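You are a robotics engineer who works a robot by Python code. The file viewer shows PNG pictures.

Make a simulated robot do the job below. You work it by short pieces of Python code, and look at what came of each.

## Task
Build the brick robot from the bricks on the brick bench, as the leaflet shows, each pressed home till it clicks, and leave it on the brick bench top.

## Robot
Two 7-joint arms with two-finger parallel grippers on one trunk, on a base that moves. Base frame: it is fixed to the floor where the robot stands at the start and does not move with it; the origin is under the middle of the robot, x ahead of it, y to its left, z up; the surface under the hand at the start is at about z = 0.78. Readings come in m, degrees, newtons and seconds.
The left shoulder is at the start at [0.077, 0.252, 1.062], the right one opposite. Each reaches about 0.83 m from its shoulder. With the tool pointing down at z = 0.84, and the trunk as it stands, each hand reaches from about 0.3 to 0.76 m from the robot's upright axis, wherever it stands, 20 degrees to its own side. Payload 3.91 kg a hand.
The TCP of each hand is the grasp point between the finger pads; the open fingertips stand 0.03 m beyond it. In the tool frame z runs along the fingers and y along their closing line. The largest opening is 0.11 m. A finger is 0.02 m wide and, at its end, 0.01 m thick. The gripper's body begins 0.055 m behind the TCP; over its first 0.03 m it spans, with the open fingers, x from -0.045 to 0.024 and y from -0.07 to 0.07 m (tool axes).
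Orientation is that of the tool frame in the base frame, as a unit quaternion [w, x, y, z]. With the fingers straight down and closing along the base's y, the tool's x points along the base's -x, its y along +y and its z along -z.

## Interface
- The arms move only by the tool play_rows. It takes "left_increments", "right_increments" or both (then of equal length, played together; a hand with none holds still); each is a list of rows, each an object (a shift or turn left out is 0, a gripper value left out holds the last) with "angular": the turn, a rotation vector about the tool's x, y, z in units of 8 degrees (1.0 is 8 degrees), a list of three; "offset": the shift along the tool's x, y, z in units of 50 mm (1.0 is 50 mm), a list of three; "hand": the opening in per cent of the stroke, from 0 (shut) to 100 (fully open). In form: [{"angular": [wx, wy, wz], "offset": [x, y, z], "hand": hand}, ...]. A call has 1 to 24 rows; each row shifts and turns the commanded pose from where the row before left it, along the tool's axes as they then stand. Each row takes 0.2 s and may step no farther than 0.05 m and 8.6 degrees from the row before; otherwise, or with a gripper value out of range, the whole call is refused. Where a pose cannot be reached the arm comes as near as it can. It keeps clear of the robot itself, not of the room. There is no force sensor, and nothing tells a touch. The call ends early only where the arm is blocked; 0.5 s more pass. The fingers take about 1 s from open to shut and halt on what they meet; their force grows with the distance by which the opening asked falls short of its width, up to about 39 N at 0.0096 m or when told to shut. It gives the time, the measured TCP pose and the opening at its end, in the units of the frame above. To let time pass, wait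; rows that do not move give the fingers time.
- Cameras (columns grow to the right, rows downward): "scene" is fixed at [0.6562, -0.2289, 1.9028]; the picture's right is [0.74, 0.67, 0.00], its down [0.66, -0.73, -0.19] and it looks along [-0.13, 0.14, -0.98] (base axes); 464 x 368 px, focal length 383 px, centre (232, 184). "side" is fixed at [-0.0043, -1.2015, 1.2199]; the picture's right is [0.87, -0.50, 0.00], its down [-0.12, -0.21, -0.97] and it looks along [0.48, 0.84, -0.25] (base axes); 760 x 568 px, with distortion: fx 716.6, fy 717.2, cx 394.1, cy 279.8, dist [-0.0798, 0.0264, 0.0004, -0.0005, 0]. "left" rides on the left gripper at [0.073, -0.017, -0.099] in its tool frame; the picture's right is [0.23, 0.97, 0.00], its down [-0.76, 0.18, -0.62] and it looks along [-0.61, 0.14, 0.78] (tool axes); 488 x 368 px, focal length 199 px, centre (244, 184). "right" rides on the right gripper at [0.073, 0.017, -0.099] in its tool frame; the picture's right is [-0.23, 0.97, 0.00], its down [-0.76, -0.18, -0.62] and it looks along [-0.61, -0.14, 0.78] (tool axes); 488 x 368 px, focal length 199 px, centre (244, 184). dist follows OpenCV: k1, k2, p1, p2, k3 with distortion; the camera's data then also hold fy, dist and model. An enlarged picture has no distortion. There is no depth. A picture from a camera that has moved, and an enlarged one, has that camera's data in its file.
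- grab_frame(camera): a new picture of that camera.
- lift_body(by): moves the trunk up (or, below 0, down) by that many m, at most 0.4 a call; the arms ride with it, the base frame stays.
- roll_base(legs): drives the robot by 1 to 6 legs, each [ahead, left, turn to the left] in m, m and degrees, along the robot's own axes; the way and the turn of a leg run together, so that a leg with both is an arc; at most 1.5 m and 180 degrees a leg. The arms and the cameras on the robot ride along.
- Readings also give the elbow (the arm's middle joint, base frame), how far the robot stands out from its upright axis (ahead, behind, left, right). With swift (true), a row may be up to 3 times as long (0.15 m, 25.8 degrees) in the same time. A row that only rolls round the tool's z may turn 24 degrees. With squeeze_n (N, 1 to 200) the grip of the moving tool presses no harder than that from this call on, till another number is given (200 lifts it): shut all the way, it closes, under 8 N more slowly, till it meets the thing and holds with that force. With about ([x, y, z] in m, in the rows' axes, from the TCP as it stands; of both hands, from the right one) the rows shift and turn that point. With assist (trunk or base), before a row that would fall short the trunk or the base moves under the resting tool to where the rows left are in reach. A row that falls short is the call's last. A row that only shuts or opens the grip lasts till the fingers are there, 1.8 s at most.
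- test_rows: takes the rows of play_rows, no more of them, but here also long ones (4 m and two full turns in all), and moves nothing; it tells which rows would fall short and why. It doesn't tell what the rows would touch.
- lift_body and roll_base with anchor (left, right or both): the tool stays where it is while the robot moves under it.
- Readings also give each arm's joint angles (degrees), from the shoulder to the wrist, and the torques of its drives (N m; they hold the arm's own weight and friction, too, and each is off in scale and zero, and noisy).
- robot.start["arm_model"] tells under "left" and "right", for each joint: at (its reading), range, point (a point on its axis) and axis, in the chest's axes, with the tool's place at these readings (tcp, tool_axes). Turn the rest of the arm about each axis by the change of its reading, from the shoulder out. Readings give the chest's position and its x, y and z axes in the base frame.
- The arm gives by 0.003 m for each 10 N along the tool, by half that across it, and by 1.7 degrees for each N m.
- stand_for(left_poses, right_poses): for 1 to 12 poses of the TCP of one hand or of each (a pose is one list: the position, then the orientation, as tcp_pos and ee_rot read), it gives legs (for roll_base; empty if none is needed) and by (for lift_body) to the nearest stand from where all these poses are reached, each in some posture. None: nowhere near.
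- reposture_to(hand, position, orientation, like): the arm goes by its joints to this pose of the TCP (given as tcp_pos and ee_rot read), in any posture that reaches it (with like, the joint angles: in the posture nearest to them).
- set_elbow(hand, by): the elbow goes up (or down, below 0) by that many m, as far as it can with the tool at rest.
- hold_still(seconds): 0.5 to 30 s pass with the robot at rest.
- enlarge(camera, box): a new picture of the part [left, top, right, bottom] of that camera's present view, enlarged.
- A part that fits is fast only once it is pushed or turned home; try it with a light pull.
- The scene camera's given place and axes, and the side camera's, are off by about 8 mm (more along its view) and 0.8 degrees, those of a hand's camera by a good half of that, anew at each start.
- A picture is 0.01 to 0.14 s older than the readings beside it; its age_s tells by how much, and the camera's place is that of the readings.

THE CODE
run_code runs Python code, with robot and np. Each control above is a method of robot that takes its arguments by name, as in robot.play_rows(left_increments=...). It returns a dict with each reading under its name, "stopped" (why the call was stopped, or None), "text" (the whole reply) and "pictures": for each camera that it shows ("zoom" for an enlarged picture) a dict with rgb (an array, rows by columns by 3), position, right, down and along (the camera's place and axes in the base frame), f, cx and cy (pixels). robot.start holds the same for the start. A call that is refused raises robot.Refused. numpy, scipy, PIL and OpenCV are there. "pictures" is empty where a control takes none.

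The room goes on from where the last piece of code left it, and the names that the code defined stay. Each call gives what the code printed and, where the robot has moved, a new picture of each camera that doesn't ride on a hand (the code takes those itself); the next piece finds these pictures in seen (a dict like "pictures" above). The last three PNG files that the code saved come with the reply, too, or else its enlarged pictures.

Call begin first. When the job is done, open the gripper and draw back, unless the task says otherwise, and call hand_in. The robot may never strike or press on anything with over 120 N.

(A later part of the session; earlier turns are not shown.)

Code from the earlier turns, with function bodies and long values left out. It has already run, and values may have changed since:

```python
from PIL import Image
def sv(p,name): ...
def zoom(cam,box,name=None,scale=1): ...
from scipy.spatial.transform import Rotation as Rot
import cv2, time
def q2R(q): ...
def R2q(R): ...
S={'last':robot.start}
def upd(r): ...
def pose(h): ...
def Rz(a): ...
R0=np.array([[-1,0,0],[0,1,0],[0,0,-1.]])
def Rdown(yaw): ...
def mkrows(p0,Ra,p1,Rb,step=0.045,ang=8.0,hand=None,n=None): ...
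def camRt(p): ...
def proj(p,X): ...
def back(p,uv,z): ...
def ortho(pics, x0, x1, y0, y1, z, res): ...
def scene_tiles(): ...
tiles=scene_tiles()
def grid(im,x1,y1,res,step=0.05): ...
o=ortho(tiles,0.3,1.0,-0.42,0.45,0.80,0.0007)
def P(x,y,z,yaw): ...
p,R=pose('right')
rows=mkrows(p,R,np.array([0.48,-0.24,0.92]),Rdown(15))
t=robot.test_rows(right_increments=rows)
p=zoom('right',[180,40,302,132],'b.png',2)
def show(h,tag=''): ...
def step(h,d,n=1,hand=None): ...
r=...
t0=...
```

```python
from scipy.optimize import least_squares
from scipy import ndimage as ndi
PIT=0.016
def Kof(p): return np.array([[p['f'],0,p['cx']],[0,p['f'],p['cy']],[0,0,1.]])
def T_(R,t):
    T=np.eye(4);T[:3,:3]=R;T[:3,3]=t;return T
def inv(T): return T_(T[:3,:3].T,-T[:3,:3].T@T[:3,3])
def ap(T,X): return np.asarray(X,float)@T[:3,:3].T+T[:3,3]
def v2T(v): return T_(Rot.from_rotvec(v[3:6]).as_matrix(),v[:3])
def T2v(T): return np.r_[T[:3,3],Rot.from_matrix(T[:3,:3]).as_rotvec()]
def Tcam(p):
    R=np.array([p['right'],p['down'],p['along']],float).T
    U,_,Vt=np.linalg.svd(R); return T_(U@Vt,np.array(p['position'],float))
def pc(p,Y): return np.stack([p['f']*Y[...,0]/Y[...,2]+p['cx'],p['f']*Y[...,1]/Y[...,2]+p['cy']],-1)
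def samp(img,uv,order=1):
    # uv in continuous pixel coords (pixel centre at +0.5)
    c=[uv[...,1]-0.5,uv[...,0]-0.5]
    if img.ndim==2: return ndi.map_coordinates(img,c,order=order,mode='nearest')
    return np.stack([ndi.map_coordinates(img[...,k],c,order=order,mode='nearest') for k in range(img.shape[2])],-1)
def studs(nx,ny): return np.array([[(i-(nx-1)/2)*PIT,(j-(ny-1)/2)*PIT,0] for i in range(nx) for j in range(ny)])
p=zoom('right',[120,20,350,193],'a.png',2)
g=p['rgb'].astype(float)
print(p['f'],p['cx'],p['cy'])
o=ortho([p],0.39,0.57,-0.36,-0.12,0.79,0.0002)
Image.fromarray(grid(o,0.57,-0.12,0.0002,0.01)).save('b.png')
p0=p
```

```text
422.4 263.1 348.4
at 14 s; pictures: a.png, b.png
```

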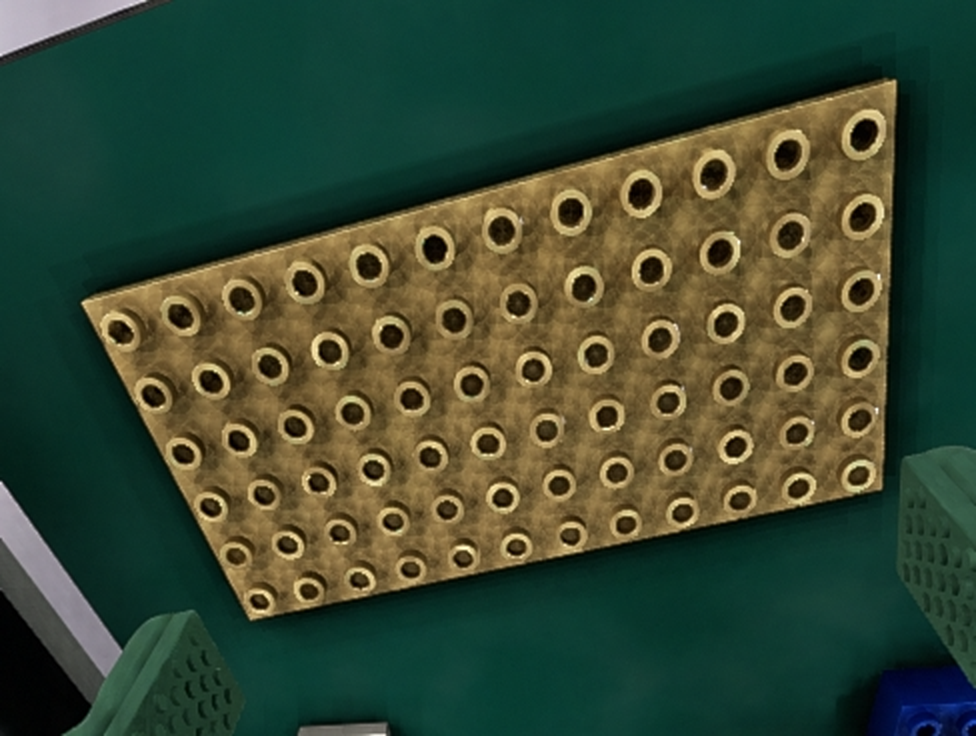

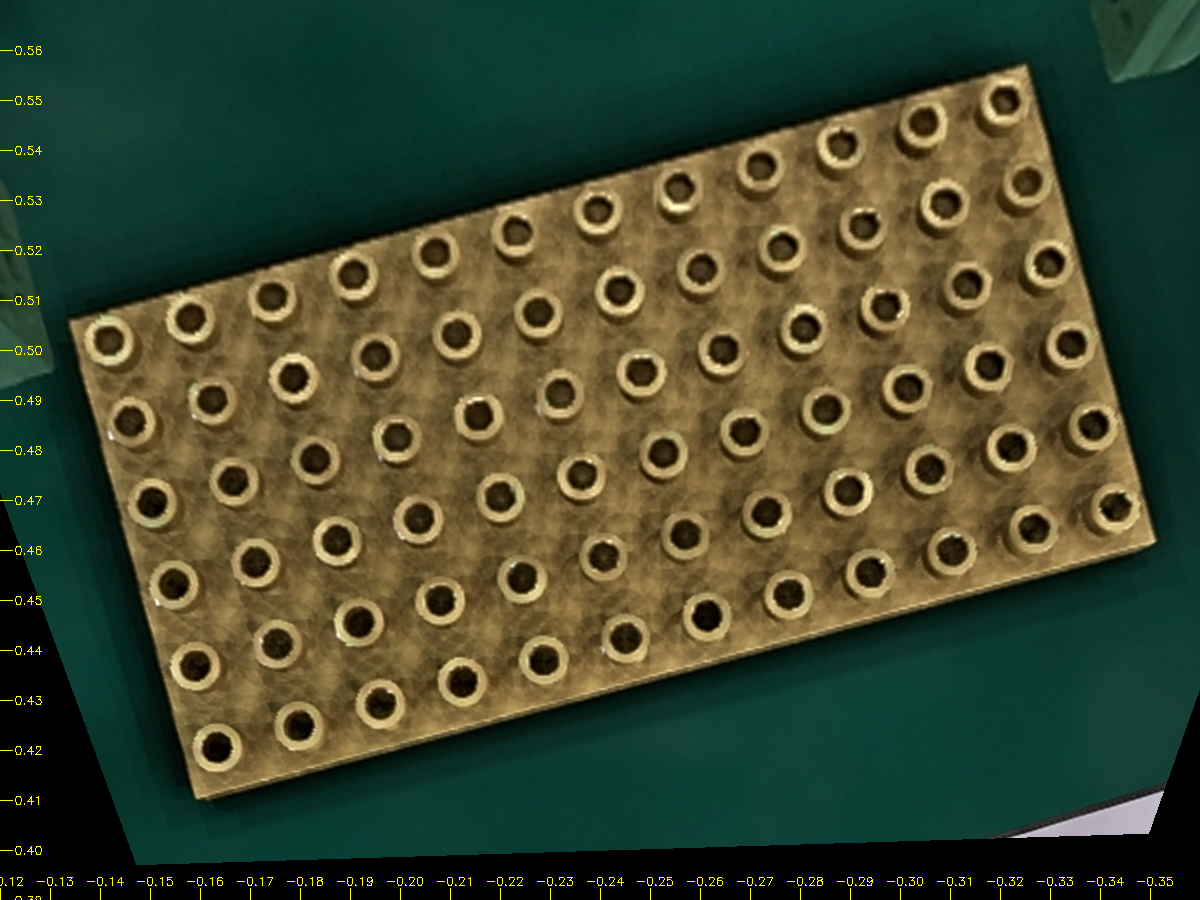

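```python
def gray(p):
    if 'lg' not in p:
        g=p['rgb'].astype(np.float32); p['lg']=np.log(g.max(2)*0.5+g.mean(2)*0.5+6.0)
    return p['lg']
RIN=0.0030; ROUT=0.0047
def stud_find(p,Tco,X,rng=0.003,res=0.0002,rin=None,sign=1):
    """X: stud top centre in object frame. returns offset xy (object frame), score, contrast coverage"""
    rin=rin or RIN
    h=int(round((rng+0.0056)/res)); a=np.arange(-h,h+1)*res
    G=np.stack(np.meshgrid(a,a,indexing='ij')+[np.zeros((len(a),len(a)))],-1) if isinstance(np.meshgrid(a,a),list) else np.stack(list(np.meshgrid(a,a,indexing='ij'))+[np.zeros((len(a),len(a)))],-1)
    Y=ap(Tco,G+X)
    if Y[...,2].min()<0.01: return None
    uv=pc(p,Y); H,W=p['rgb'].shape[:2]
    c=pc(p,ap(Tco,X+np.array([[ROUT,0,0],[-ROUT,0,0],[0,ROUT,0],[0,-ROUT,0]])))
    if c[:,0].min()<1 or c[:,0].max()>W-1 or c[:,1].min()<1 or c[:,1].max()>H-1: return None
    I=cv2.remap(gray(p),(uv[...,0]-0.5).astype(np.float32),(uv[...,1]-0.5).astype(np.float32),cv2.INTER_CUBIC,borderMode=cv2.BORDER_REPLICATE)
    I=cv2.GaussianBlur(I,(0,0),0.00025/res)
    gx,gy=np.gradient(I); m=np.hypot(gx,gy); k=np.percentile(m,75)+1e-4
    gx=gx/(m+k); gy=gy/(m+k)
    t=int(round(0.0054/res)); b=np.arange(-t,t+1)*res; bx,by=np.meshgrid(b,b,indexing='ij'); rr=np.hypot(bx,by)+1e-9
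    w=np.exp(-0.5*((rr-rin)/0.00025)**2); w/=w.sum()
    w2=np.exp(-0.5*((rr-ROUT)/0.00025)**2); w2/=w2.sum()
    w=(w-0.4*w2)*sign
    sc=cv2.matchTemplate(gx.astype(np.float32),(w*bx/rr).astype(np.float32),cv2.TM_CCORR)+cv2.matchTemplate(gy.astype(np.float32),(w*by/rr).astype(np.float32),cv2.TM_CCORR)
    i,j=np.unravel_index(np.argmax(sc),sc.shape); n=sc.shape[0]
    if i in(0,n-1) or j in(0,n-1): return None
    di=0.5*(sc[i-1,j]-sc[i+1,j])/(sc[i-1,j]-2*sc[i,j]+sc[i+1,j]); dj=0.5*(sc[i,j-1]-sc[i,j+1])/(sc[i,j-1]-2*sc[i,j]+sc[i,j+1])
    return np.array([(i+di-(n-1)/2)*res,(j+dj-(n-1)/2)*res,0]),float(sc[i,j])
def find_all(p,Tco,Xs,rng=0.003,thr=0.35,**k):
    A=[];U=[];Sc=[]
    for X in Xs:
        f=stud_find(p,Tco,X,rng,**k)
        if f is None or f[1]<thr: continue
        A.append(X);U.append(pc(p,ap(Tco,X+f[0])));Sc.append(f[1])
    return np.array(A),np.array(U),np.array(Sc)
def pnp(p,Tco,A,U,fs=0.3):
    f=lambda v:(pc(p,ap(Tco@v2T(v),A))-U).ravel()
    s=least_squares(f,np.zeros(6),loss='cauchy',f_scale=fs,x_scale=[.001]*3+[.01]*3)
    return Tco@v2T(s.x), f(s.x).reshape(-1,2)
PL=studs(6,12)
A=np.array([[-2.5,-5.5,0],[-2.5,5.5,0],[2.5,5.5,0],[2.5,-5.5,0]])*PIT
U=np.array([[119,330],[862,134],[858,474],[260,601]])/2.
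ok,rv,tv=cv2.solvePnP(A,U,Kof(p0),None,flags=cv2.SOLVEPNP_IPPE)
Tco=T_(Rot.from_rotvec(rv.ravel()).as_matrix(),tv.ravel())
for rin in [0.0026,0.0028,0.003,0.0032]:
    A,U,Sc=find_all(p0,Tco,PL,rin=rin); T,e=pnp(p0,Tco,A,U); print(rin,len(A),Sc.mean(),Sc.min(),e.std(),T2v(Tcam(p0)@T))
# radial profile
th=np.linspace(0,2*np.pi,60,endpoint=False)
for r_ in np.arange(0.002,0.006,0.0002):
    C=np.stack([r_*np.cos(th),r_*np.sin(th),0*th],-1)
    print('%.1f %.2f'%(r_*1e3,np.mean([samp(gray(p0),pc(p0,ap(T,X+C))).mean() for X in PL[:24]])),end='; ')
```

```text
0.0026 72 0.9822726357314322 0.7935699820518494 0.06662509838266187 [ 0.4809 -0.2422  0.802   0.0009  0.0076  0.2618]
0.0028 72 0.9907116285628743 0.7918616533279419 0.06871812786616222 [ 0.4809 -0.2422  0.802   0.0004  0.0078  0.2617]
0.003 72 0.9398258311880959 0.7365931272506714 0.08372193071991325 [ 0.4809 -0.2422  0.802   0.0002  0.0077  0.2617]
0.0032 72 0.8228004914191034 0.6307843327522278 0.0986732008860099 [ 0.4809 -0.2422  0.8021  0.0001  0.0076  0.2616]
2.0 3.36; 2.2 3.43; 2.4 3.64; 2.6 4.00; 2.8 4.42; 3.0 4.80; 3.2 5.05; 3.4 5.16; 3.6 5.17; 3.8 5.16; 4.0 5.16; 4.2 5.14; 4.4 5.07; 4.6 4.92; 4.8 4.74; 5.0 4.62; 5.2 4.57; 5.4 4.57; 5.6 4.58; 5.8 4.60;
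at 14 s; pictures: none, as the robot has not moved
```

```python
RIN=0.0027
Twp=Tcam(p0)@T
CMD={'right':T_(Rdown(15),[0.48,-0.24,0.92]),'left':T_(R0,[0.36,0.30,1.12])}
GR={'right':100,'left':100}
def rows_to(h,Ts,step=0.045,ang=8.0,hand=None,n=None,T0=None):
    T0=CMD[h] if T0 is None else T0; rows=[]
    for T1 in Ts:
        rows+=mkrows(T0[:3,3],T0[:3,:3],T1[:3,3],T1[:3,:3],step,ang,hand,n); T0=T1
    return rows
def apply_rows(T,rows):
    T=T.copy()
    for r in rows:
        T=T@T_(Rot.from_rotvec(np.radians(np.array(r.get('angular',[0,0,0]))*8)).as_matrix(),np.array(r.get('offset',[0,0,0]))*0.05)
    return T
class Short(Exception): pass
def play(h,rows,**kw):
    for i in range(0,len(rows),24):
        ch=rows[i:i+24]
        r=upd(robot.play_rows(**{h+'_increments':ch},**kw))
        CMD[h]=apply_rows(CMD[h],ch)
        if r['stopped']:
            print('STOPPED',r['stopped']); print(r['text']); raise Short(r['stopped'])
    return r
def go(h,Ts,step=0.045,ang=8.0,hand=None,n=None,test=True,**kw):
    if isinstance(Ts,np.ndarray): Ts=[Ts]
    rows=rows_to(h,Ts,step,ang,hand,n)
    if test:
        t=robot.test_rows(**{h+'_increments':rows_to(h,Ts,0.5,60)})
        if 'every row is in reach' not in t['text']: print(t['text']); raise Short('reach')
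    return play(h,rows,**kw)
def W(x,y,z,yaw,tx=0,ty=0): return T_(Rdown(yaw)@Rot.from_euler('xy',[tx,ty],degrees=True).as_matrix(),[x,y,z])
def sh(T,d): T=T.copy(); T[:3,3]+=d; return T
def meas(h): p,R=pose(h); return T_(R,p)
# nominal camera mounts
def nomX(h):
    r=robot.grab_frame(camera=h)['pictures'][h]; return inv(meas(h))@Tcam(r)
XN={'right':nomX('right'),'left':nomX('left')}; print(XN)
def box_for(h,Twc,Xw,margin=6,minw=82):
    uv=pc({'f':199.1,'cx':244,'cy':184},ap(inv(Twc),Xw))
    l,t=uv.min(0)-margin; r_,b=uv.max(0)+margin
    l=max(l,0);t=max(t,0);r_=min(r_,488);b=min(b,368)
    w=max(r_-l,(b-t)*488/368,minw); w=min(w,488); hh=w*368/488
    cx=np.clip((l+r_)/2,w/2,488-w/2); cy=np.clip((t+b)/2,hh/2,368-hh/2)
    return [int(round(v)) for v in [cx-w/2,cy-hh/2,cx+w/2,cy+hh/2]]
def plate_shot(h,Twp,X=None):
    Twc=meas(h)@(XN[h] if X is None else X)
    p=zoom(h,box_for(h,Twc,ap(Twp,PL),10))
    Tco=inv(Twc)@Twp
    A,U,Sc=find_all(p,Tco,PL,rng=0.006,thr=0.6); Tco,e=pnp(p,Tco,A,U,1.0)
    A,U,Sc=find_all(p,Tco,PL,rng=0.0015,thr=0.65); Tco,e=pnp(p,Tco,A,U)
    return dict(p=p,A=A,U=U,Tco=Tco,e=e,cmd=CMD[h].copy(),meas=meas(h),Tc=Tcam(p))
def rep(s,tag=''):
    Tt=Twp@inv(s['Tco'])@inv(XN['right'])
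    print(tag,len(s['A']),'%.2f'%s['e'].std(),'vis-cmd',((Tt[:3,3]-s['cmd'][:3,3])*1e3).round(2),np.degrees(Rot.from_matrix(Tt[:3,:3]@s['cmd'][:3,:3].T).as_rotvec()).round(2),'meas-cmd',((s['meas'][:3,3]-s['cmd'][:3,3])*1e3).round(2),np.degrees(Rot.from_matrix(s['meas'][:3,:3]@s['cmd'][:3,:3].T).as_rotvec()).round(2))
shots=[]
for d in [[0,0,0],[.001,0,0],[.001,0,0],[-.001,0,0],[-.001,0,0],[0,.001,0],[0,.001,0],[0,-.002,0],[0,0,-.02],[0,0,-.02],[0,0,.04],[0.02,0,0],[-0.04,0,0],[0.02,0,0]]:
    go('right',sh(CMD['right'],d),test=False)
    s=plate_shot('right',Twp); rep(s,str(d)); shots.append(s)
```

```text
{'right': array([[-0.2276, -0.7624, -0.6057,  0.0736],
       [ 0.9738, -0.1776, -0.1423,  0.0189],
       [ 0.001 , -0.6222,  0.7829, -0.0998],
       [ 0.    ,  0.    ,  0.    ,  1.    ]]), 'left': array([[ 0.2274, -0.7627, -0.6055,  0.0721],
       [ 0.9738,  0.1765,  0.1434, -0.0159],
       [-0.0025, -0.6222,  0.7828, -0.0982],
       [ 0.    ,  0.    ,  0.    ,  1.    ]])}
[0, 0, 0] 72 0.07 vis-cmd [-0.99  0.17 -0.6 ] [ 0.14 -0.33 -0.13] meas-cmd [-1.2  0.1 -0.6] [ 0.03 -0.23 -0.18]
[0.001, 0, 0] 72 0.06 vis-cmd [-0.28  0.04 -0.73] [ 0.17 -0.35 -0.15] meas-cmd [ 0.  -0.7 -1.3] [ 0.03 -0.23 -0.18]
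[0.001, 0, 0] 72 0.07 vis-cmd [-0.52 -0.55 -0.59] [ 0.16 -0.31 -0.13] meas-cmd [ 0.3 -0.6  0.5] [ 0.03 -0.23 -0.18]
[-0.001, 0, 0] 72 0.06 vis-cmd [-0.39  0.06 -0.8 ] [ 0.15 -0.32 -0.14] meas-cmd [1.2 0.4 1. ] [ 0.01 -0.11 -0.18]
[-0.001, 0, 0] 72 0.07 vis-cmd [-0.9   0.31 -0.76] [ 0.15 -0.3  -0.09] meas-cmd [-0.3  0.6 -0.6] [ 0.03 -0.23 -0.07]
[0, 0.001, 0] 72 0.07 vis-cmd [-0.81 -0.8  -0.76] [ 0.15 -0.33 -0.12] meas-cmd [-0.2 -0.5 -0.6] [ 0.03 -0.23 -0.07]
[0, 0.001, 0] 72 0.07 vis-cmd [-0.79 -0.53 -0.65] [ 0.16 -0.36 -0.12] meas-cmd [ 0.5  0.8 -0.3] [ 0.03 -0.23 -0.18]
[0, -0.002, 0] 72 0.07 vis-cmd [-0.77 -0.49 -0.76] [ 0.18 -0.31 -0.14] meas-cmd [ 0.  -0.5  0. ] [ 0.03 -0.23 -0.18]
[0, 0, -0.02] 72 0.07 vis-cmd [-0.55 -0.7  -1.15] [ 0.14 -0.25 -0.18] meas-cmd [-0.4  0.  -0.7] [ 0.01 -0.11 -0.18]
[0, 0, -0.02] 68 0.07 vis-cmd [-0.56  0.22 -0.09] [ 0.18 -0.29 -0.13] meas-cmd [ 1.1  0.  -0.2] [ 0.03 -0.23 -0.18]
[0, 0, 0.04] 72 0.07 vis-cmd [-0.92  0.01 -0.51] [ 0.17 -0.38 -0.09] meas-cmd [-0.3 -1.2  0.1] [ 0.03 -0.23 -0.07]
[0.02, 0, 0] 72 0.08 vis-cmd [-0.81  0.1  -0.74] [ 0.19 -0.22 -0.14] meas-cmd [-0.5 -0.4 -0.5] [ 0.01 -0.11 -0.18]
[-0.04, 0, 0] 72 0.06 vis-cmd [-1.41 -1.2  -0.86] [ 0.16 -0.5  -0.17] meas-cmd [-1.1 -2.2  0.2] [ 0.04 -0.34 -0.18]
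[0.02, 0, 0] 72 0.06 vis-cmd [-0.17 -0.37 -1.39] [ 0.14 -0.18 -0.1 ] meas-cmd [-0.4 -0.7 -1.3] [ 0.03 -0.23 -0.07]
at 22 s; pictures: scene, side, 107_zoom.png, 109_zoom.png, 111_zoom.png
```

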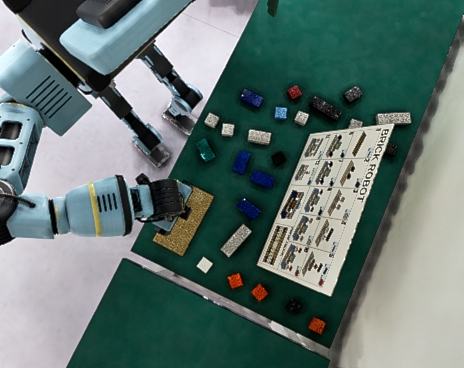

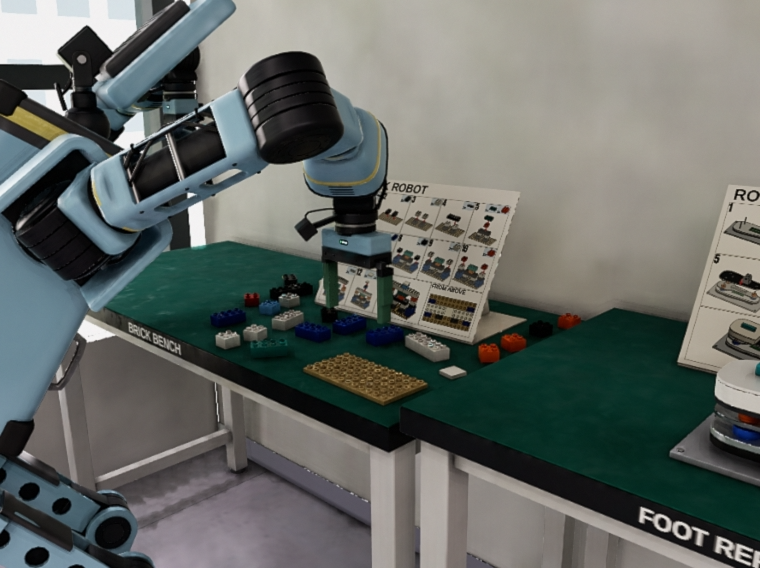

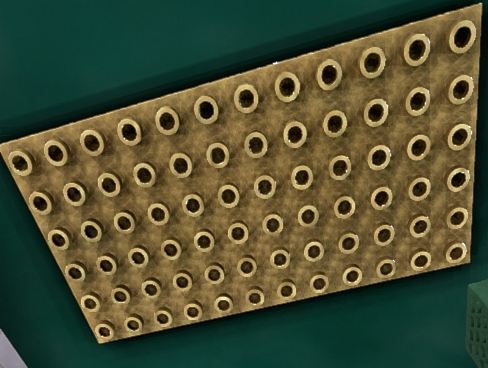

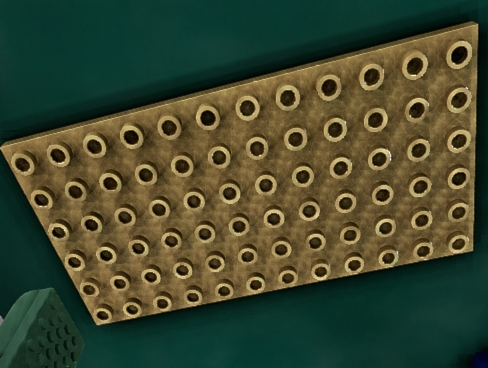

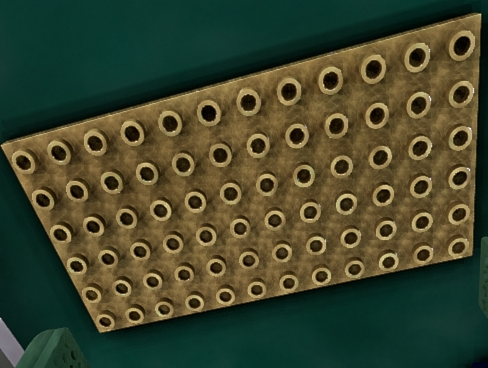

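```python
def blank(): Image.new('RGB',(8,8)).save('z.png')
XN['right'][:3,3]=[0.073,0.017,-0.099]; XN['left'][:3,3]=[0.073,-0.017,-0.099]
cal=[shots[0],shots[9],shots[11],shots[12]]
poses=[W(0.47,-0.24,0.96,15),W(0.47,-0.24,0.93,15,0,-18),W(0.45,-0.24,0.92,15,0,18),W(0.47,-0.22,0.92,15,18,0),W(0.47,-0.26,0.92,15,-18,0),
 W(0.47,-0.24,0.92,55),W(0.48,-0.25,0.93,105),W(0.48,-0.25,0.89,105),W(0.48,-0.25,0.92,105,0,15),W(0.48,-0.25,0.92,105,15,0),W(0.48,-0.24,0.93,140),W(0.47,-0.24,0.92,55),W(0.47,-0.24,0.92,-30),W(0.48,-0.23,0.93,-75),W(0.48,-0.23,0.89,-75),W(0.48,-0.23,0.92,-75,0,15),W(0.48,-0.23,0.92,-75,-15,0),W(0.47,-0.24,0.88,15)]
for Tg in poses:
    try: go('right',Tg)
    except Short as e: 
        print('skip',e); 
        if str(e)!='reach': break
        continue
    upd(robot.hold_still(seconds=0.5))
    s=plate_shot('right',Twp); rep(s); cal.append(s)
blank()
```

```text
72 0.05 vis-cmd [-1.35  0.94 -1.23] [ 0.16 -0.33 -0.14] meas-cmd [-0.3 -0.8 -1.8] [ 0.16 -0.33 -0.18]
 71 0.06 vis-cmd [1.78 2.04 1.23] [ 0.26 -0.07 -0.02] meas-cmd [-0.7 -1.1 -0.9] [ 0.1  -0.09 -0.09]
 72 0.06 vis-cmd [-4.91  0.83  0.16] [ 0.1   0.07 -0.17] meas-cmd [ 0.7  1.7 -0.4] [ 0.13  0.12 -0.13]
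 70 0.07 vis-cmd [-0.82 -2.35  1.93] [ 0.38 -0.18  0.12] meas-cmd [-0.1 -1.   1.8] [ 0.15 -0.06 -0.1 ]
 67 0.08 vis-cmd [-2.89  4.22  0.07] [ 0.12 -0.37 -0.24] meas-cmd [-1.  -0.8 -0.1] [ 0.16 -0.37 -0.05]
 71 0.07 vis-cmd [-0.9   4.06 -0.42] [ 0.33  0.48 -0.12] meas-cmd [-0.6 -0.4 -0.4] [-0.06  0.36 -0.08]
Traceback (most recent call last):
  File "code9", line 50, in plate_shot
    A,U,Sc=find_all(p,Tco,PL,rng=0.006,thr=0.6); Tco,e=pnp(p,Tco,A,U,1.0)
                                                       ~~~^^^^^^^^^^^^^^^
  File "code8", line 39, in pnp
    s=least_squares(f,np.zeros(6),loss='cauchy',f_scale=fs,x_scale=[.001]*3+[.01]*3)
  File "code8", line 38, in <lambda>
    f=lambda v:(pc(p,ap(Tco@v2T(v),A))-U).ravel()
                     ~~^^^^^^^^^^^^^^
  File "code7", line 9, in ap
    def ap(T,X): return np.asarray(X,float)@T[:3,:3].T+T[:3,3]
                        ~~~~~~~~~~~~~~~~~~~^~~~~~~~~~~
ValueError: matmul: Input operand 1 has a mismatch in its core dimension 0, with gufunc signature (n?,k),(k,m?)->(n?,m?) (size 3 is different from 0)
at 34 s; pictures: scene, side, 132_zoom.png, 136_zoom.png, 140_zoom.png
```

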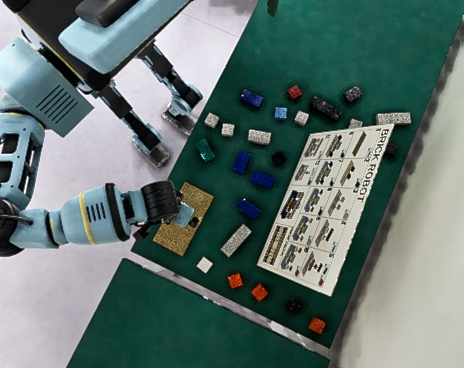

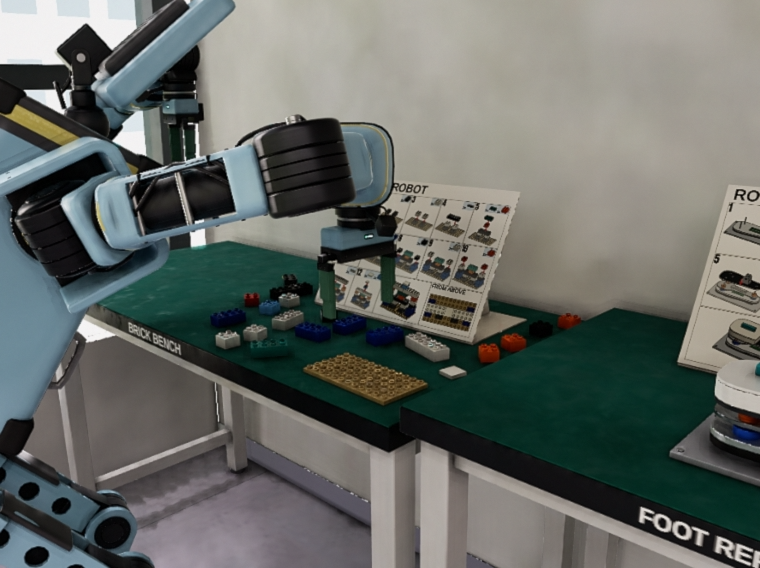

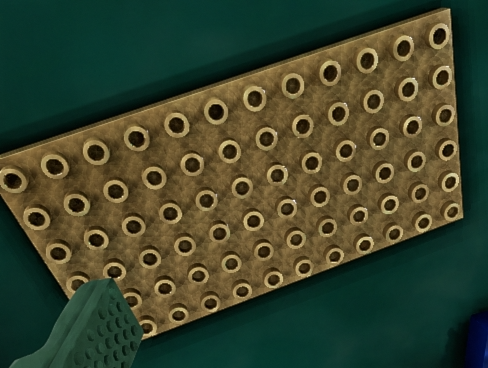

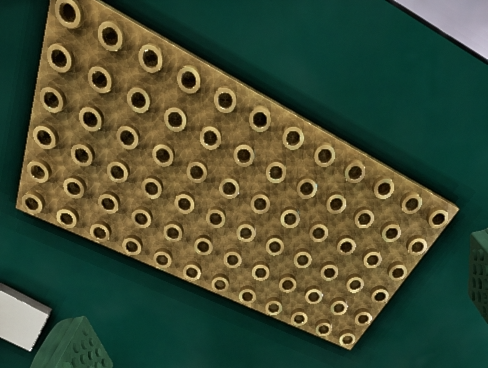

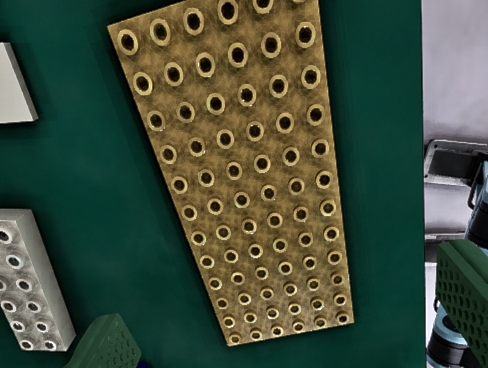

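```python
def handeye(cal,X0,Twp0,wc=0.6,scale=False,verbose=True):
    def res(v,raw=False):
        X=X0@v2T(v[:6]); Tp=Twp0@v2T(v[6:12]); sc=1+v[12] if scale else 1; out=[]
        for s in cal:
            Tco=s['Tco'].copy(); Tco[:3,3]*=sc
            Tt=Tp@inv(Tco)@inv(X)
            ref=wc*s['cmd'][:3,3]+(1-wc)*s['meas'][:3,3]
            Rm=(s['Tc']@inv(XN[s.get('h','right')]))[:3,:3]
            out.append(np.r_[(Tt[:3,3]-ref)*1e3/0.5,np.degrees(Rot.from_matrix(Tt[:3,:3]@Rm.T).as_rotvec())/0.08])
        out=np.array(out)
        return out if raw else np.r_[out.ravel(),v[:3]/0.008]
    s=least_squares(res,np.zeros(13 if scale else 12),x_scale=0.001)
    J=s.jac; sd=np.sqrt(np.diag(np.linalg.inv(J.T@J)))
    X=X0@v2T(s.x[:6]); Tp=Twp0@v2T(s.x[6:12])
    if verbose:
        print('X',X[:3,3]*1e3,np.degrees(s.x[3:6]),'plate',Tp[:3,3]*1e3,np.degrees(T2v(Tp)[3:]),'scale',s.x[12:] ); print('sd',sd*1e3)
        o=res(s.x,True); print('rms',np.sqrt((o**2).mean(0))*np.array([.5]*3+[.08]*3))
    return X,Tp
XC={}
XC['right'],Twp=handeye(cal,XN['right'],Twp)
def rep(s,tag='',h='right'):
    Tt=Twp@inv(s['Tco'])@inv(XC[h])
    print(tag,len(s['A']),'%.2f'%s['e'].std(),'vis-cmd',((Tt[:3,3]-s['cmd'][:3,3])*1e3).round(2),np.degrees(Rot.from_matrix(Tt[:3,:3]@s['cmd'][:3,:3].T).as_rotvec()).round(2),'meas-cmd',((s['meas'][:3,3]-s['cmd'][:3,3])*1e3).round(2),np.degrees(Rot.from_matrix(s['meas'][:3,:3]@s['cmd'][:3,:3].T).as_rotvec()).round(2))
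blank()
for Tg in poses[6:]:
    try: go('right',Tg)
    except Short as e: 
        print('skip',e); 
        if str(e)!='reach': break
        continue
    upd(robot.hold_still(seconds=0.5))
    s=plate_shot('right',Twp,XC['right']); rep(s,str(S['last']['right_elbow'])); cal.append(s)
    XC['right'],Twp=handeye(cal,XN['right'],Twp,verbose=False)
handeye(cal,XN['right'],Twp,scale=True);
XC['right'],Twp=handeye(cal,XN['right'],Twp)
blank()
```

```text
X [ 71.3685  14.0982 -86.9969] [-0.4332  0.0119  0.2108] plate [ 486.4507 -245.8433  790.5641] [ 0.0541  0.0017 14.826 ] scale []
sd [0.6829 0.7257 0.7407 1.7422 1.9295 2.0365 0.6821 0.6688 0.8019 1.742  1.7404 2.194 ]
rms [0.1994 0.315  0.4144 0.0463 0.0563 0.0555]
[0.2943, -0.4911, 1.1458] 69 0.07 vis-cmd [-0.86  0.71 -0.32] [ 0.06  0.18 -0.05] meas-cmd [-0.3  1.1 -0.8] [-0.    0.   -0.14]
[0.2954, -0.4954, 1.1286] 69 0.08 vis-cmd [-0.93  0.04 -0.19] [ 0.15  0.1  -0.03] meas-cmd [-0.7 -1.  -0.1] [-0.    0.   -0.14]
[0.3144, -0.4682, 1.1553] 72 0.08 vis-cmd [-0.42 -0.84  0.09] [ 0.31 -0.11 -0.05] meas-cmd [-0.8 -1.8 -0.7] [ 0.1  -0.15 -0.06]
[0.2634, -0.5191, 1.1292] 66 0.08 vis-cmd [-0.25 -0.34 -0.12] [ 0.19 -0.11 -0.03] meas-cmd [-0.6 -1.3 -0.7] [ 0.12 -0.31 -0.08]
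[0.2979, -0.4897, 1.1392] 66 0.07 vis-cmd [-0.03 -0.17  0.35] [ 0.14  0.12 -0.01] meas-cmd [ 0.  -0.2 -0.1] [0.04 0.11 0.01]
[0.2947, -0.4894, 1.1501] 72 0.07 vis-cmd [-0.55 -0.05  0.31] [-0.06 -0.16 -0.12] meas-cmd [ 0.1 -0.7  0.4] [-0.2  -0.11  0.03]
[0.2919, -0.4854, 1.1717] 72 0.06 vis-cmd [-0.25  0.29  0.24] [-0.17 -0.12  0.15] meas-cmd [ 0.5 -0.5  0.4] [-0.22  0.06  0.09]
[0.2986, -0.4708, 1.1828] 72 0.06 vis-cmd [-0.17 -0.33 -0.04] [-0.1   0.17  0.14] meas-cmd [ 0.  -1.2 -0.9] [-0.18  0.14 -0.05]
[0.3047, -0.4686, 1.1696] 72 0.08 vis-cmd [-0.07 -0.47 -0.3 ] [-0.12  0.12  0.19] meas-cmd [0.  0.  0.5] [-0.27  0.21  0.11]
[0.2818, -0.4991, 1.1544] 72 0.07 vis-cmd [0.1  0.29 0.66] [-0.13 -0.3   0.11] meas-cmd [0.2 0.8 0.9] [-0.23 -0.2  -0.03]
[0.2715, -0.4985, 1.1734] 72 0.07 vis-cmd [ 0.04 -0.29  0.45] [0.21 0.04 0.01] meas-cmd [-0.6 -1.2  1.1] [0.2  0.19 0.11]
[0.3006, -0.4831, 1.1531] 66 0.07 vis-cmd [-0.62  0.28  0.27] [-0.14 -0.12 -0.32] meas-cmd [-1.2 -0.1  0.1] [-0.23 -0.03 -0.3 ]
X [ 70.9953  14.2591 -87.1437] [-0.4181 -0.0071  0.2319] plate [ 487.1639 -245.7115  789.8729] [ 0.0436 -0.0052 14.785 ] scale [0.0035]
sd [0.1868 0.3911 0.8157 0.3512 1.0749 1.4443 0.1416 0.1396 0.9017 0.3612 0.3504 1.763  5.1688]
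rms [0.2555 0.273  0.3296 0.0677 0.0669 0.0521]
X [ 70.7234  14.2027 -86.8284] [-0.4181 -0.0071  0.2318] plate [ 487.1359 -245.6907  790.3   ] [ 0.0436 -0.0052 14.785 ] scale []
sd [0.1861 0.3898 0.5251 0.3512 1.0751 1.4445 0.1379 0.1334 0.6399 0.3613 0.3504 1.7631]
rms [0.2511 0.2687 0.3416 0.0677 0.0669 0.0521]
at 56 s; pictures: scene, side, z.png
```

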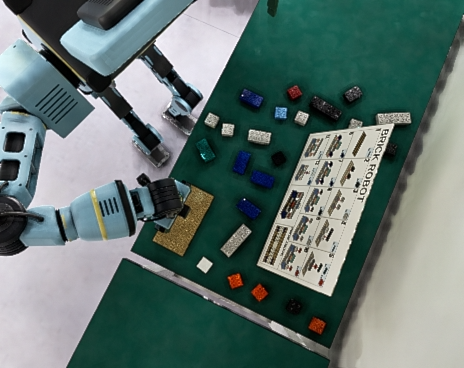

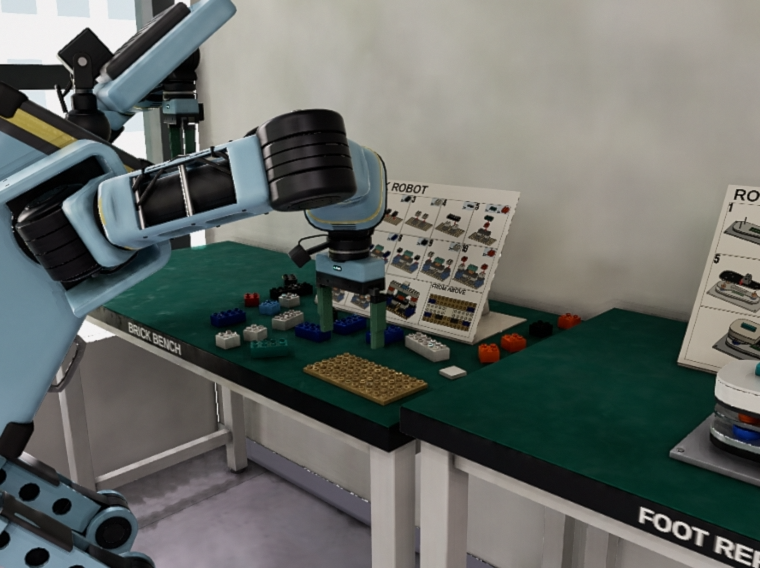

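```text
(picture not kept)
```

```python
go('right',W(0.48,-0.24,0.88,63),hand=36)
upd(robot.hold_still(seconds=1.0)); show('right')
sd=seen['side']
def side_zoom(X,w=127,name=None,scale=1,cam='side'):
    c=seen[cam]; Rc,pos=camRt(c); Y=(np.array(X)-pos)@Rc.T
    u=c['f']*Y[0]/Y[2]+c['cx']; v=c['f']*Y[1]/Y[2]+c['cy']; hh=w*c['rgb'].shape[0]/c['rgb'].shape[1]
    return zoom(cam,[int(u-w/2),int(v-hh/2),int(u+w/2),int(v+hh/2)],name,scale)
ps=side_zoom([0.48,-0.24,0.915],150,'a.png',1.3)
ph=zoom('right',[160,100,330,228],'b.png',2)
print(ps['f'])
```

```text
t 58.8 [ 478.8 -240.6  880.1] [ 0.    0.   62.93] 0.0399
3624.4
at 59 s; pictures: scene, side, a.png, b.png
```

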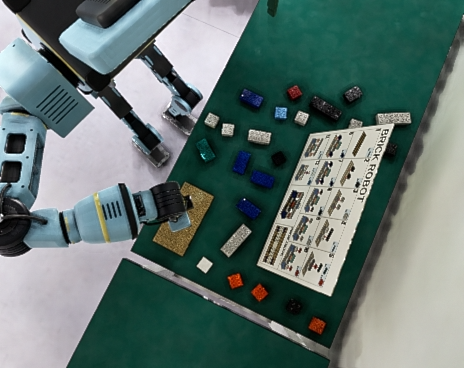

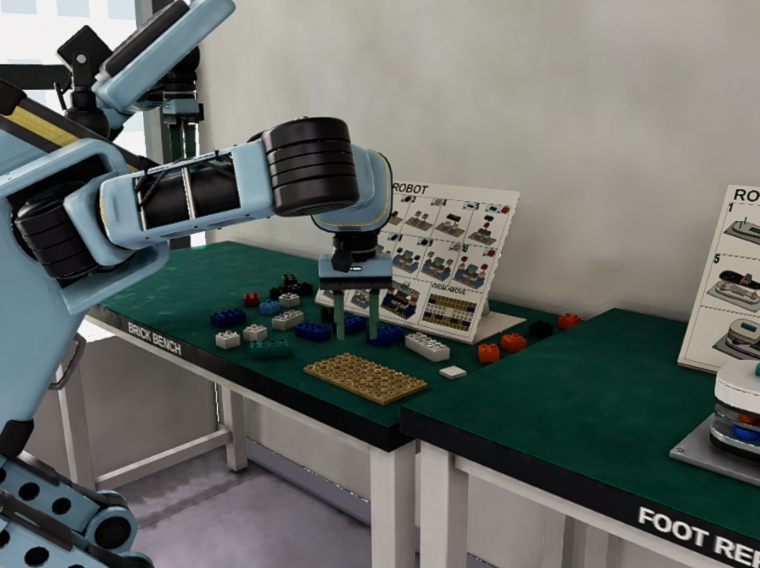

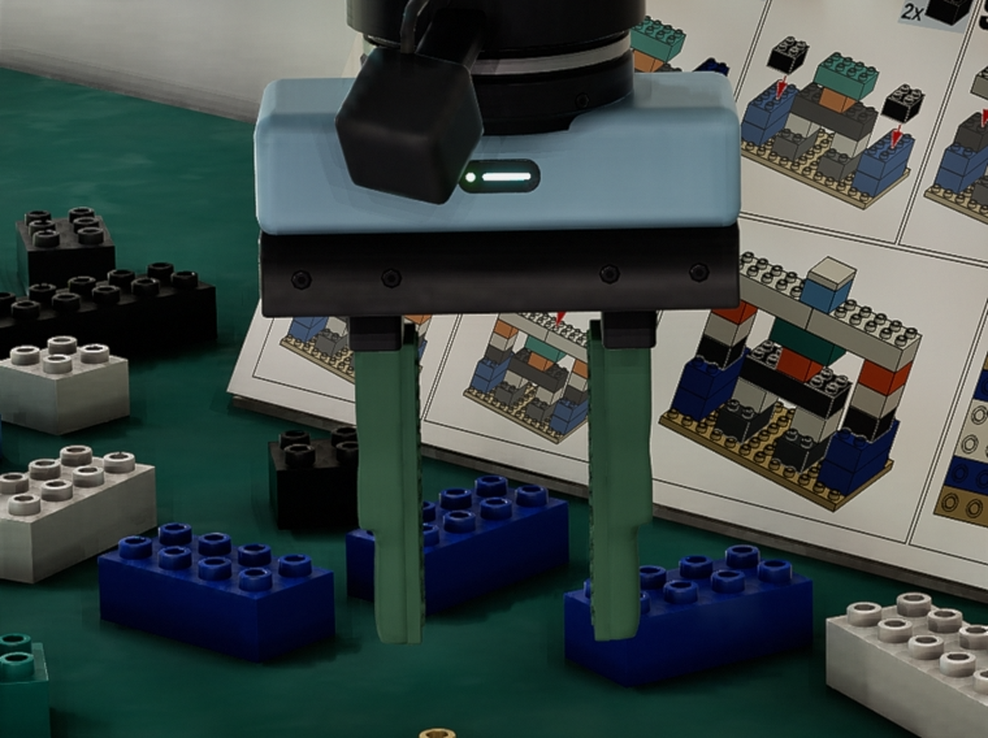

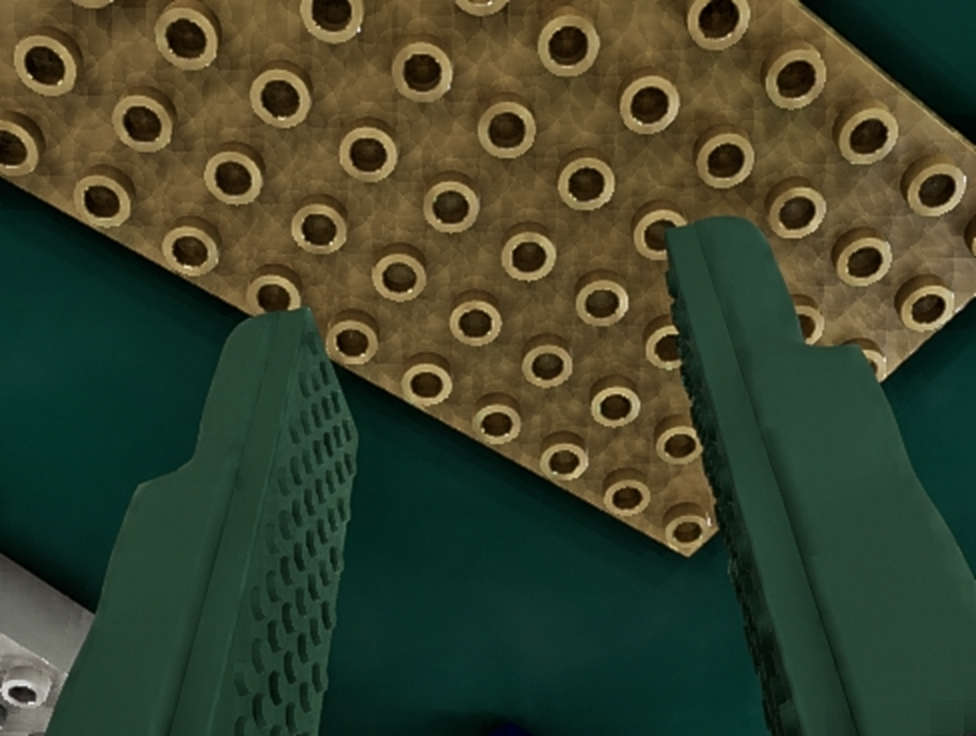

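```python
def ray(p,Tac,uv):
    d=Tac[:3,:3]@np.array([(uv[0]-p['cx'])/p['f'],(uv[1]-p['cy'])/p['f'],1]); return Tac[:3,3],d
def hit(p,Tac,uv,ax,val):
    o,d=ray(p,Tac,uv); return o+d*(val-o[ax])/d[ax]
X=XC['right']
for uv,y in [((667,228),0.01995),((306,308),-0.01995)]:
    uv=np.array(uv)/2
    print('z=.03',hit(ph,X,uv,2,0.03)*1e3,' x=.01',hit(ph,X,uv,0,0.01)*1e3)
go('right',W(0.60,-0.17,0.875,0),hand=100); upd(robot.hold_still(seconds=0.5))
def Twc(h='right'):
    return CMD[h]@XC[h]
def shot(Xw,h='right',margin=6,name=None,scale=2,minw=82):
    T=Twc(h); p=zoom(h,box_for(h,T,np.array(Xw),margin,minw),name,scale); p['T']=T; return p
def cube(c,a,b=None,z0=0.78,z1=0.805):
    b=b or a; return np.array([[c[0]+i*a,c[1]+j*b,z] for i in(-1,1) for j in(-1,1) for z in(z0,z1)])
pw=shot(cube([0.636,-0.188],0.02,0.052),name='a.png')
pt=shot(cube([0.615,-0.30],0.02,0.02),name='b.png')
```

```text
z=.03 [ 9.6744 21.05   30.    ]  x=.01 [10.     21.0135 29.3769]
z=.03 [  9.295  -21.3569  30.    ]  x=.01 [ 10.     -20.9488  28.6593]
right hand would fall short: row 2 (row 2: joint 2 at its end (1 is at the shoulder); short by 0.023 m and 10.0 degrees; another posture of the arm reaches the last pose; with assist the robot looks for a place from which the rows are in reach)
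Traceback (most recent call last):
  File "code13", line 10, in <module>
    go('right',W(0.60,-0.17,0.875,0),hand=100); upd(robot.hold_still(seconds=0.5))
    ~~^^^^^^^^^^^^^^^^^^^^^^^^^^^^^^^^^^^^^^^^
  File "code9", line 30, in go
    if 'every row is in reach' not in t['text']: print(t['text']); raise Short('reach')
                                                                   ^^^^^^^^^^^^^^^^^^^^
Short: reach
at 59 s; pictures: scene, side
```

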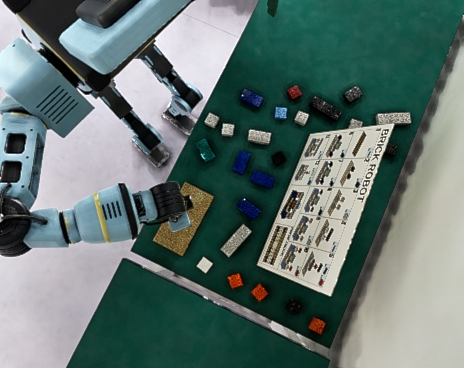

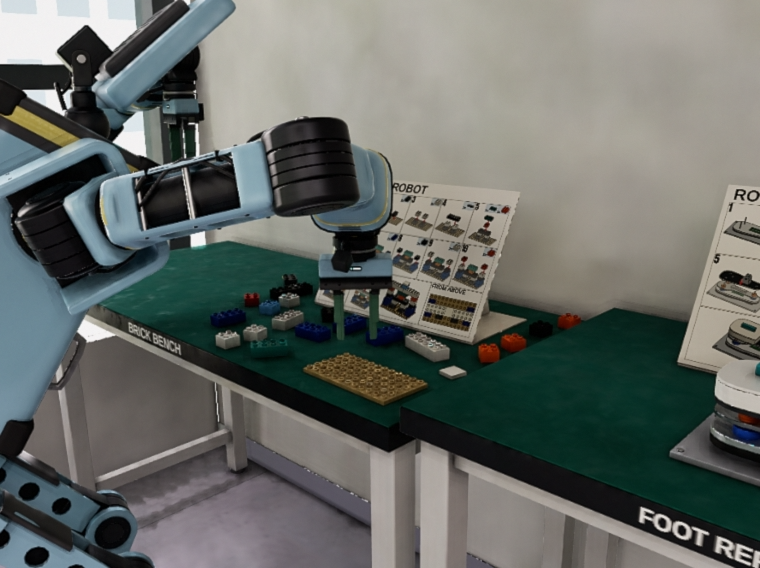

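```python
AM=robot.start['arm_model']
def Tchest(r=None):
    r=r or S['last']; R=np.array(r['chest axes'],float).T; U,_,Vt=np.linalg.svd(R); return T_(U@Vt,r['chest position'])
def fk(h,q,pts=False):
    m=AM[h]; T=np.eye(4); P=[]; Ax=[]
    for i in range(7):
        a=np.array(m['axis'][i]);a=a/np.linalg.norm(a); p=np.array(m['point'][i])
        P.append(ap(T,p)); Ax.append(T[:3,:3]@a)
        R=cv2.Rodrigues(a*np.radians(q[i]-m['at'][i]))[0]; T=T@T_(R,p-R@p)
    Tt=T@T_(np.array(m['tool_axes']).T,m['tcp'])
    return (Tt,np.array(P),np.array(Ax)) if pts else Tt
q=S['last']['right_joint angles']; print(q, (Tchest()@fk('right',q)).round(3), meas('right').round(3))
def ik(h,Tw,q0,Tc=None,it=80,cen=0.3):
    Tc=Tchest() if Tc is None else Tc
    Tg=inv(Tc)@Tw; rg=np.array(AM[h]['range']); q=np.array(q0,float); mid=rg.mean(1); hw=(rg[:,1]-rg[:,0])/2
    for k in range(it):
        T,P,Ax=fk(h,q,True)
        e=np.r_[Tg[:3,3]-T[:3,3],0.3*Rot.from_matrix(Tg[:3,:3]@T[:3,:3].T).as_rotvec()]
        J=np.vstack([np.cross(Ax,T[:3,3]-P).T,0.3*Ax.T])
        Jp=J.T@np.linalg.inv(J@J.T+1e-4*np.eye(6))
        u=(q-mid)/hw
        dq=Jp@e+(np.eye(7)-np.linalg.pinv(J)@J)@(-cen*u**5)*(k<it-10)
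        dq*=min(1,0.3/(np.abs(dq).max()+1e-9))
        q=np.clip(q+np.degrees(dq),rg[:,0],rg[:,1])
    T,P,Ax=fk(h,q,True)
    err=np.linalg.norm(np.r_[Tg[:3,3]-T[:3,3],0.3*Rot.from_matrix(Tg[:3,:3]@T[:3,:3].T).as_rotvec()])
    return q,err,np.minimum(q-rg[:,0],rg[:,1]-q).min(),ap(Tc,P[3])
rng_=np.random.default_rng(0); rg=np.array(AM['right']['range'])
for Tg in [W(0.48,-0.24,0.83,15),W(0.60,-0.17,0.83,0),W(0.5,0.05,0.83,15),W(0.72,-0.2,0.83,15)]:
    sols=[]
    for k in range(40):
        q,e,mg,el=ik('right',Tg,rng_.uniform(rg[:,0],rg[:,1]))
        if e<0.001 and not any(np.abs(q-s[0]).max()<25 for s in sols): sols.append((q,mg,el))
    print(Tg[:3,3])
    for s in sorted(sols,key=lambda s:-s[1])[:6]: print('  ',s[0].round(0),round(s[1]),s[2].round(2))
```

```text
[-35.2, 131.7, 62.2, 113.1, 100.0, -74.8, -3.0] [[-0.457 -0.889  0.     0.48 ]
 [-0.889  0.457  0.    -0.24 ]
 [-0.    -0.    -1.     0.881]
 [ 0.     0.     0.     1.   ]] [[-0.455 -0.89   0.     0.479]
 [-0.89   0.455  0.    -0.241]
 [-0.     0.    -1.     0.88 ]
 [ 0.     0.     0.     1.   ]]
[ 0.48 -0.24  0.83]
   [ 118.   51.  -94.  112.  -95.   85. -134.] 30 [ 0.31 -0.49  1.05]
   [115.  51. -90. 112.  84. -87.  46.] 28 [ 0.31 -0.49  1.04]
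   [-36. 135.  53. 112.  97. -65.  46.] 12 [ 0.32 -0.47  1.14]
[ 0.6  -0.17  0.83]
   [ 120.   29.  -95.   79.  -90.   84. -130.] 31 [ 0.38 -0.39  1.05]
   [117.  29. -90.  79.  86. -87.  50.] 28 [ 0.38 -0.39  1.04]
[0.5  0.05 0.83]
   [118.   4. -92.  82.  86. -87.  63.] 27 [ 0.41 -0.24  1.04]
   [ 122.    3.  -98.   82.  -89.   82. -116.] 26 [ 0.41 -0.24  1.06]
[ 0.72 -0.2   0.83]
at 59 s; pictures: none, as the robot has not moved
```

```python
go('right',W(0.45,-0.30,1.06,15),hand=100)
q0=np.array(S['last']['right_joint angles']); Tg=W(0.45,-0.30,1.06,15)
q1,e,mg,el=ik('right',Tg,[115,51,-90,112,84,-87,46]); print(q0,q1,e,mg,el)
for t in np.linspace(0,1,9):
    T,P,Ax=fk('right',q0+(q1-q0)*t,True); print(ap(Tchest(),T[:3,3]).round(2),ap(Tchest(),P[3]).round(2),(Tchest()@T)[:3,2].round(2))
for nm,uv in [('front-left corner?',(100,278)),('back-left',(230,242)),('front right',(390,428))]:
    print(nm,back(seen['side'],np.array(uv,float),0.78))
```

```text
[-12.4 123.7  66.1 109.3 117.6 -96.3  34.5] [ 144.1731   58.1832  -84.0641  109.1081  109.8591 -108.95     39.8817] 1.307116549415745e-16 6.050038603618219 [ 0.2617 -0.5187  1.1405]
[ 0.45 -0.3   1.06] [ 0.23 -0.51  1.2 ] [-0.  0. -1.]
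[ 0.43 -0.38  1.08] [ 0.16 -0.54  1.2 ] [ 0.05 -0.01 -1.  ]
[ 0.4  -0.44  1.07] [ 0.11 -0.57  1.17] [ 0.07  0.06 -1.  ]
[ 0.38 -0.47  1.05] [ 0.09 -0.58  1.13] [ 0.08  0.17 -0.98]
[ 0.39 -0.46  1.02] [ 0.1  -0.58  1.08] [ 0.07  0.29 -0.96]
[ 0.41 -0.42  1.01] [ 0.14 -0.58  1.05] [ 0.03  0.35 -0.94]
[ 0.43 -0.38  1.01] [ 0.19 -0.57  1.05] [-0.01  0.33 -0.94]
[ 0.44 -0.33  1.03] [ 0.23 -0.55  1.08] [-0.03  0.21 -0.98]
[ 0.45 -0.3   1.06] [ 0.26 -0.52  1.14] [ 0. -0. -1.]
front-left corner? [0.2268 0.674  0.78  ]
back-left [0.6501 0.96   0.78  ]
front right [ 0.4411 -0.4179  0.78  ]
at 60 s; pictures: scene, side
```

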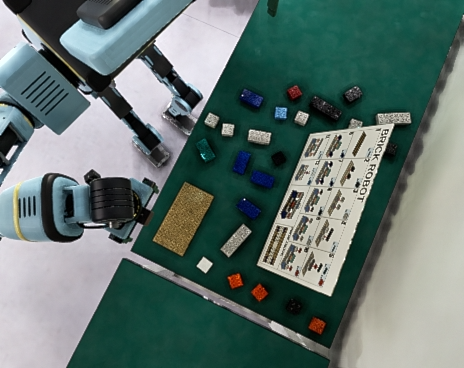

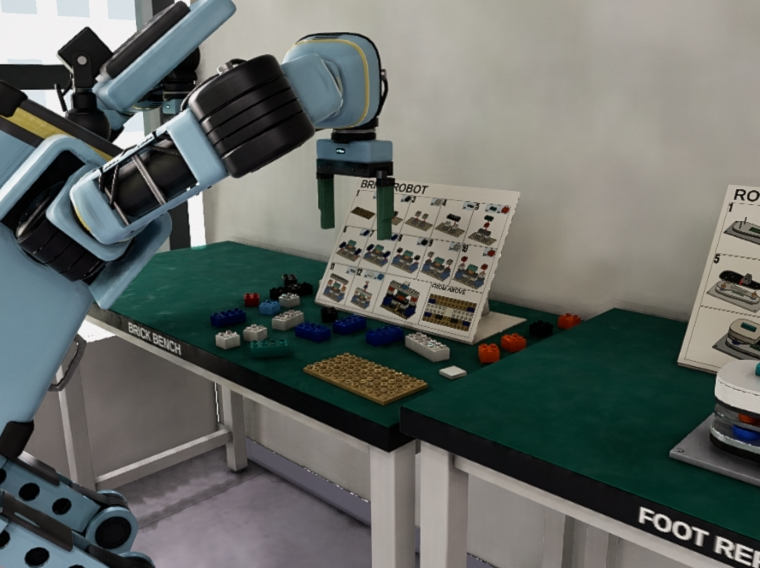

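```python
def repost(h,Tg,like):
    r=upd(robot.reposture_to(hand=h,position=Tg[:3,3].tolist(),orientation=R2q(Tg[:3,:3]),like=[float(x) for x in like]))
    CMD[h]=Tg.copy(); print(r['stopped'],r[h+'_joint angles'],r[h+'_elbow']); show(h); return r
Tg=W(0.45,-0.30,1.02,15); q1,e,mg,el=ik('right',Tg,q1)
r=repost('right',Tg,q1)
rg=np.array(AM['left']['range'])
for Tg in [W(0.42,0.28,1.02,15),W(0.42,-0.1,0.85,15)]:
    sols=[]
    for k in range(40):
        q,e,mg,el=ik('left',Tg,rng_.uniform(rg[:,0],rg[:,1]))
        if e<0.001 and not any(np.abs(q-s[0]).max()<25 for s in sols): sols.append((q,mg,el))
    print(Tg[:3,3])
    for s in sorted(sols,key=lambda s:-s[1])[:6]: print('  ',s[0].round(0),round(s[1]),s[2].round(2))
print(S['last']['left_joint angles'])
```

```text
None [142.0, 60.2, -88.0, 112.9, 107.1, -103.8, 40.1] [0.2565, -0.5272, 1.1278]
 t 66.8 [ 449.5 -299.6 1020.1] [ 0.    0.34 14.82] 0.11
[0.42 0.28 1.02]
   [ -4. 125.  52. 120. 119. -85.  68.] 22 [0.22 0.51 1.22]
   [  -2.  126.   50.  120.  -60.   83. -113.] 21 [0.21 0.51 1.23]
   [ 140.   60.  -84.  120.  -71.  104. -103.] 11 [0.26 0.53 1.12]
   [ 139.   60.  -83.  120.  109. -105.   77.] 10 [0.26 0.53 1.12]
[ 0.42 -0.1   0.85]
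   [122.  -3. -94.  91.  90. -86. 108.] 20 [0.41 0.21 1.06]
   [125.  -3. -97.  91. -87.  83. -72.] 20 [0.41 0.21 1.08]
[154.7, 63.2, -80.0, 119.0, -55.5, 115.1, -114.9]
at 67 s; pictures: scene, side
```

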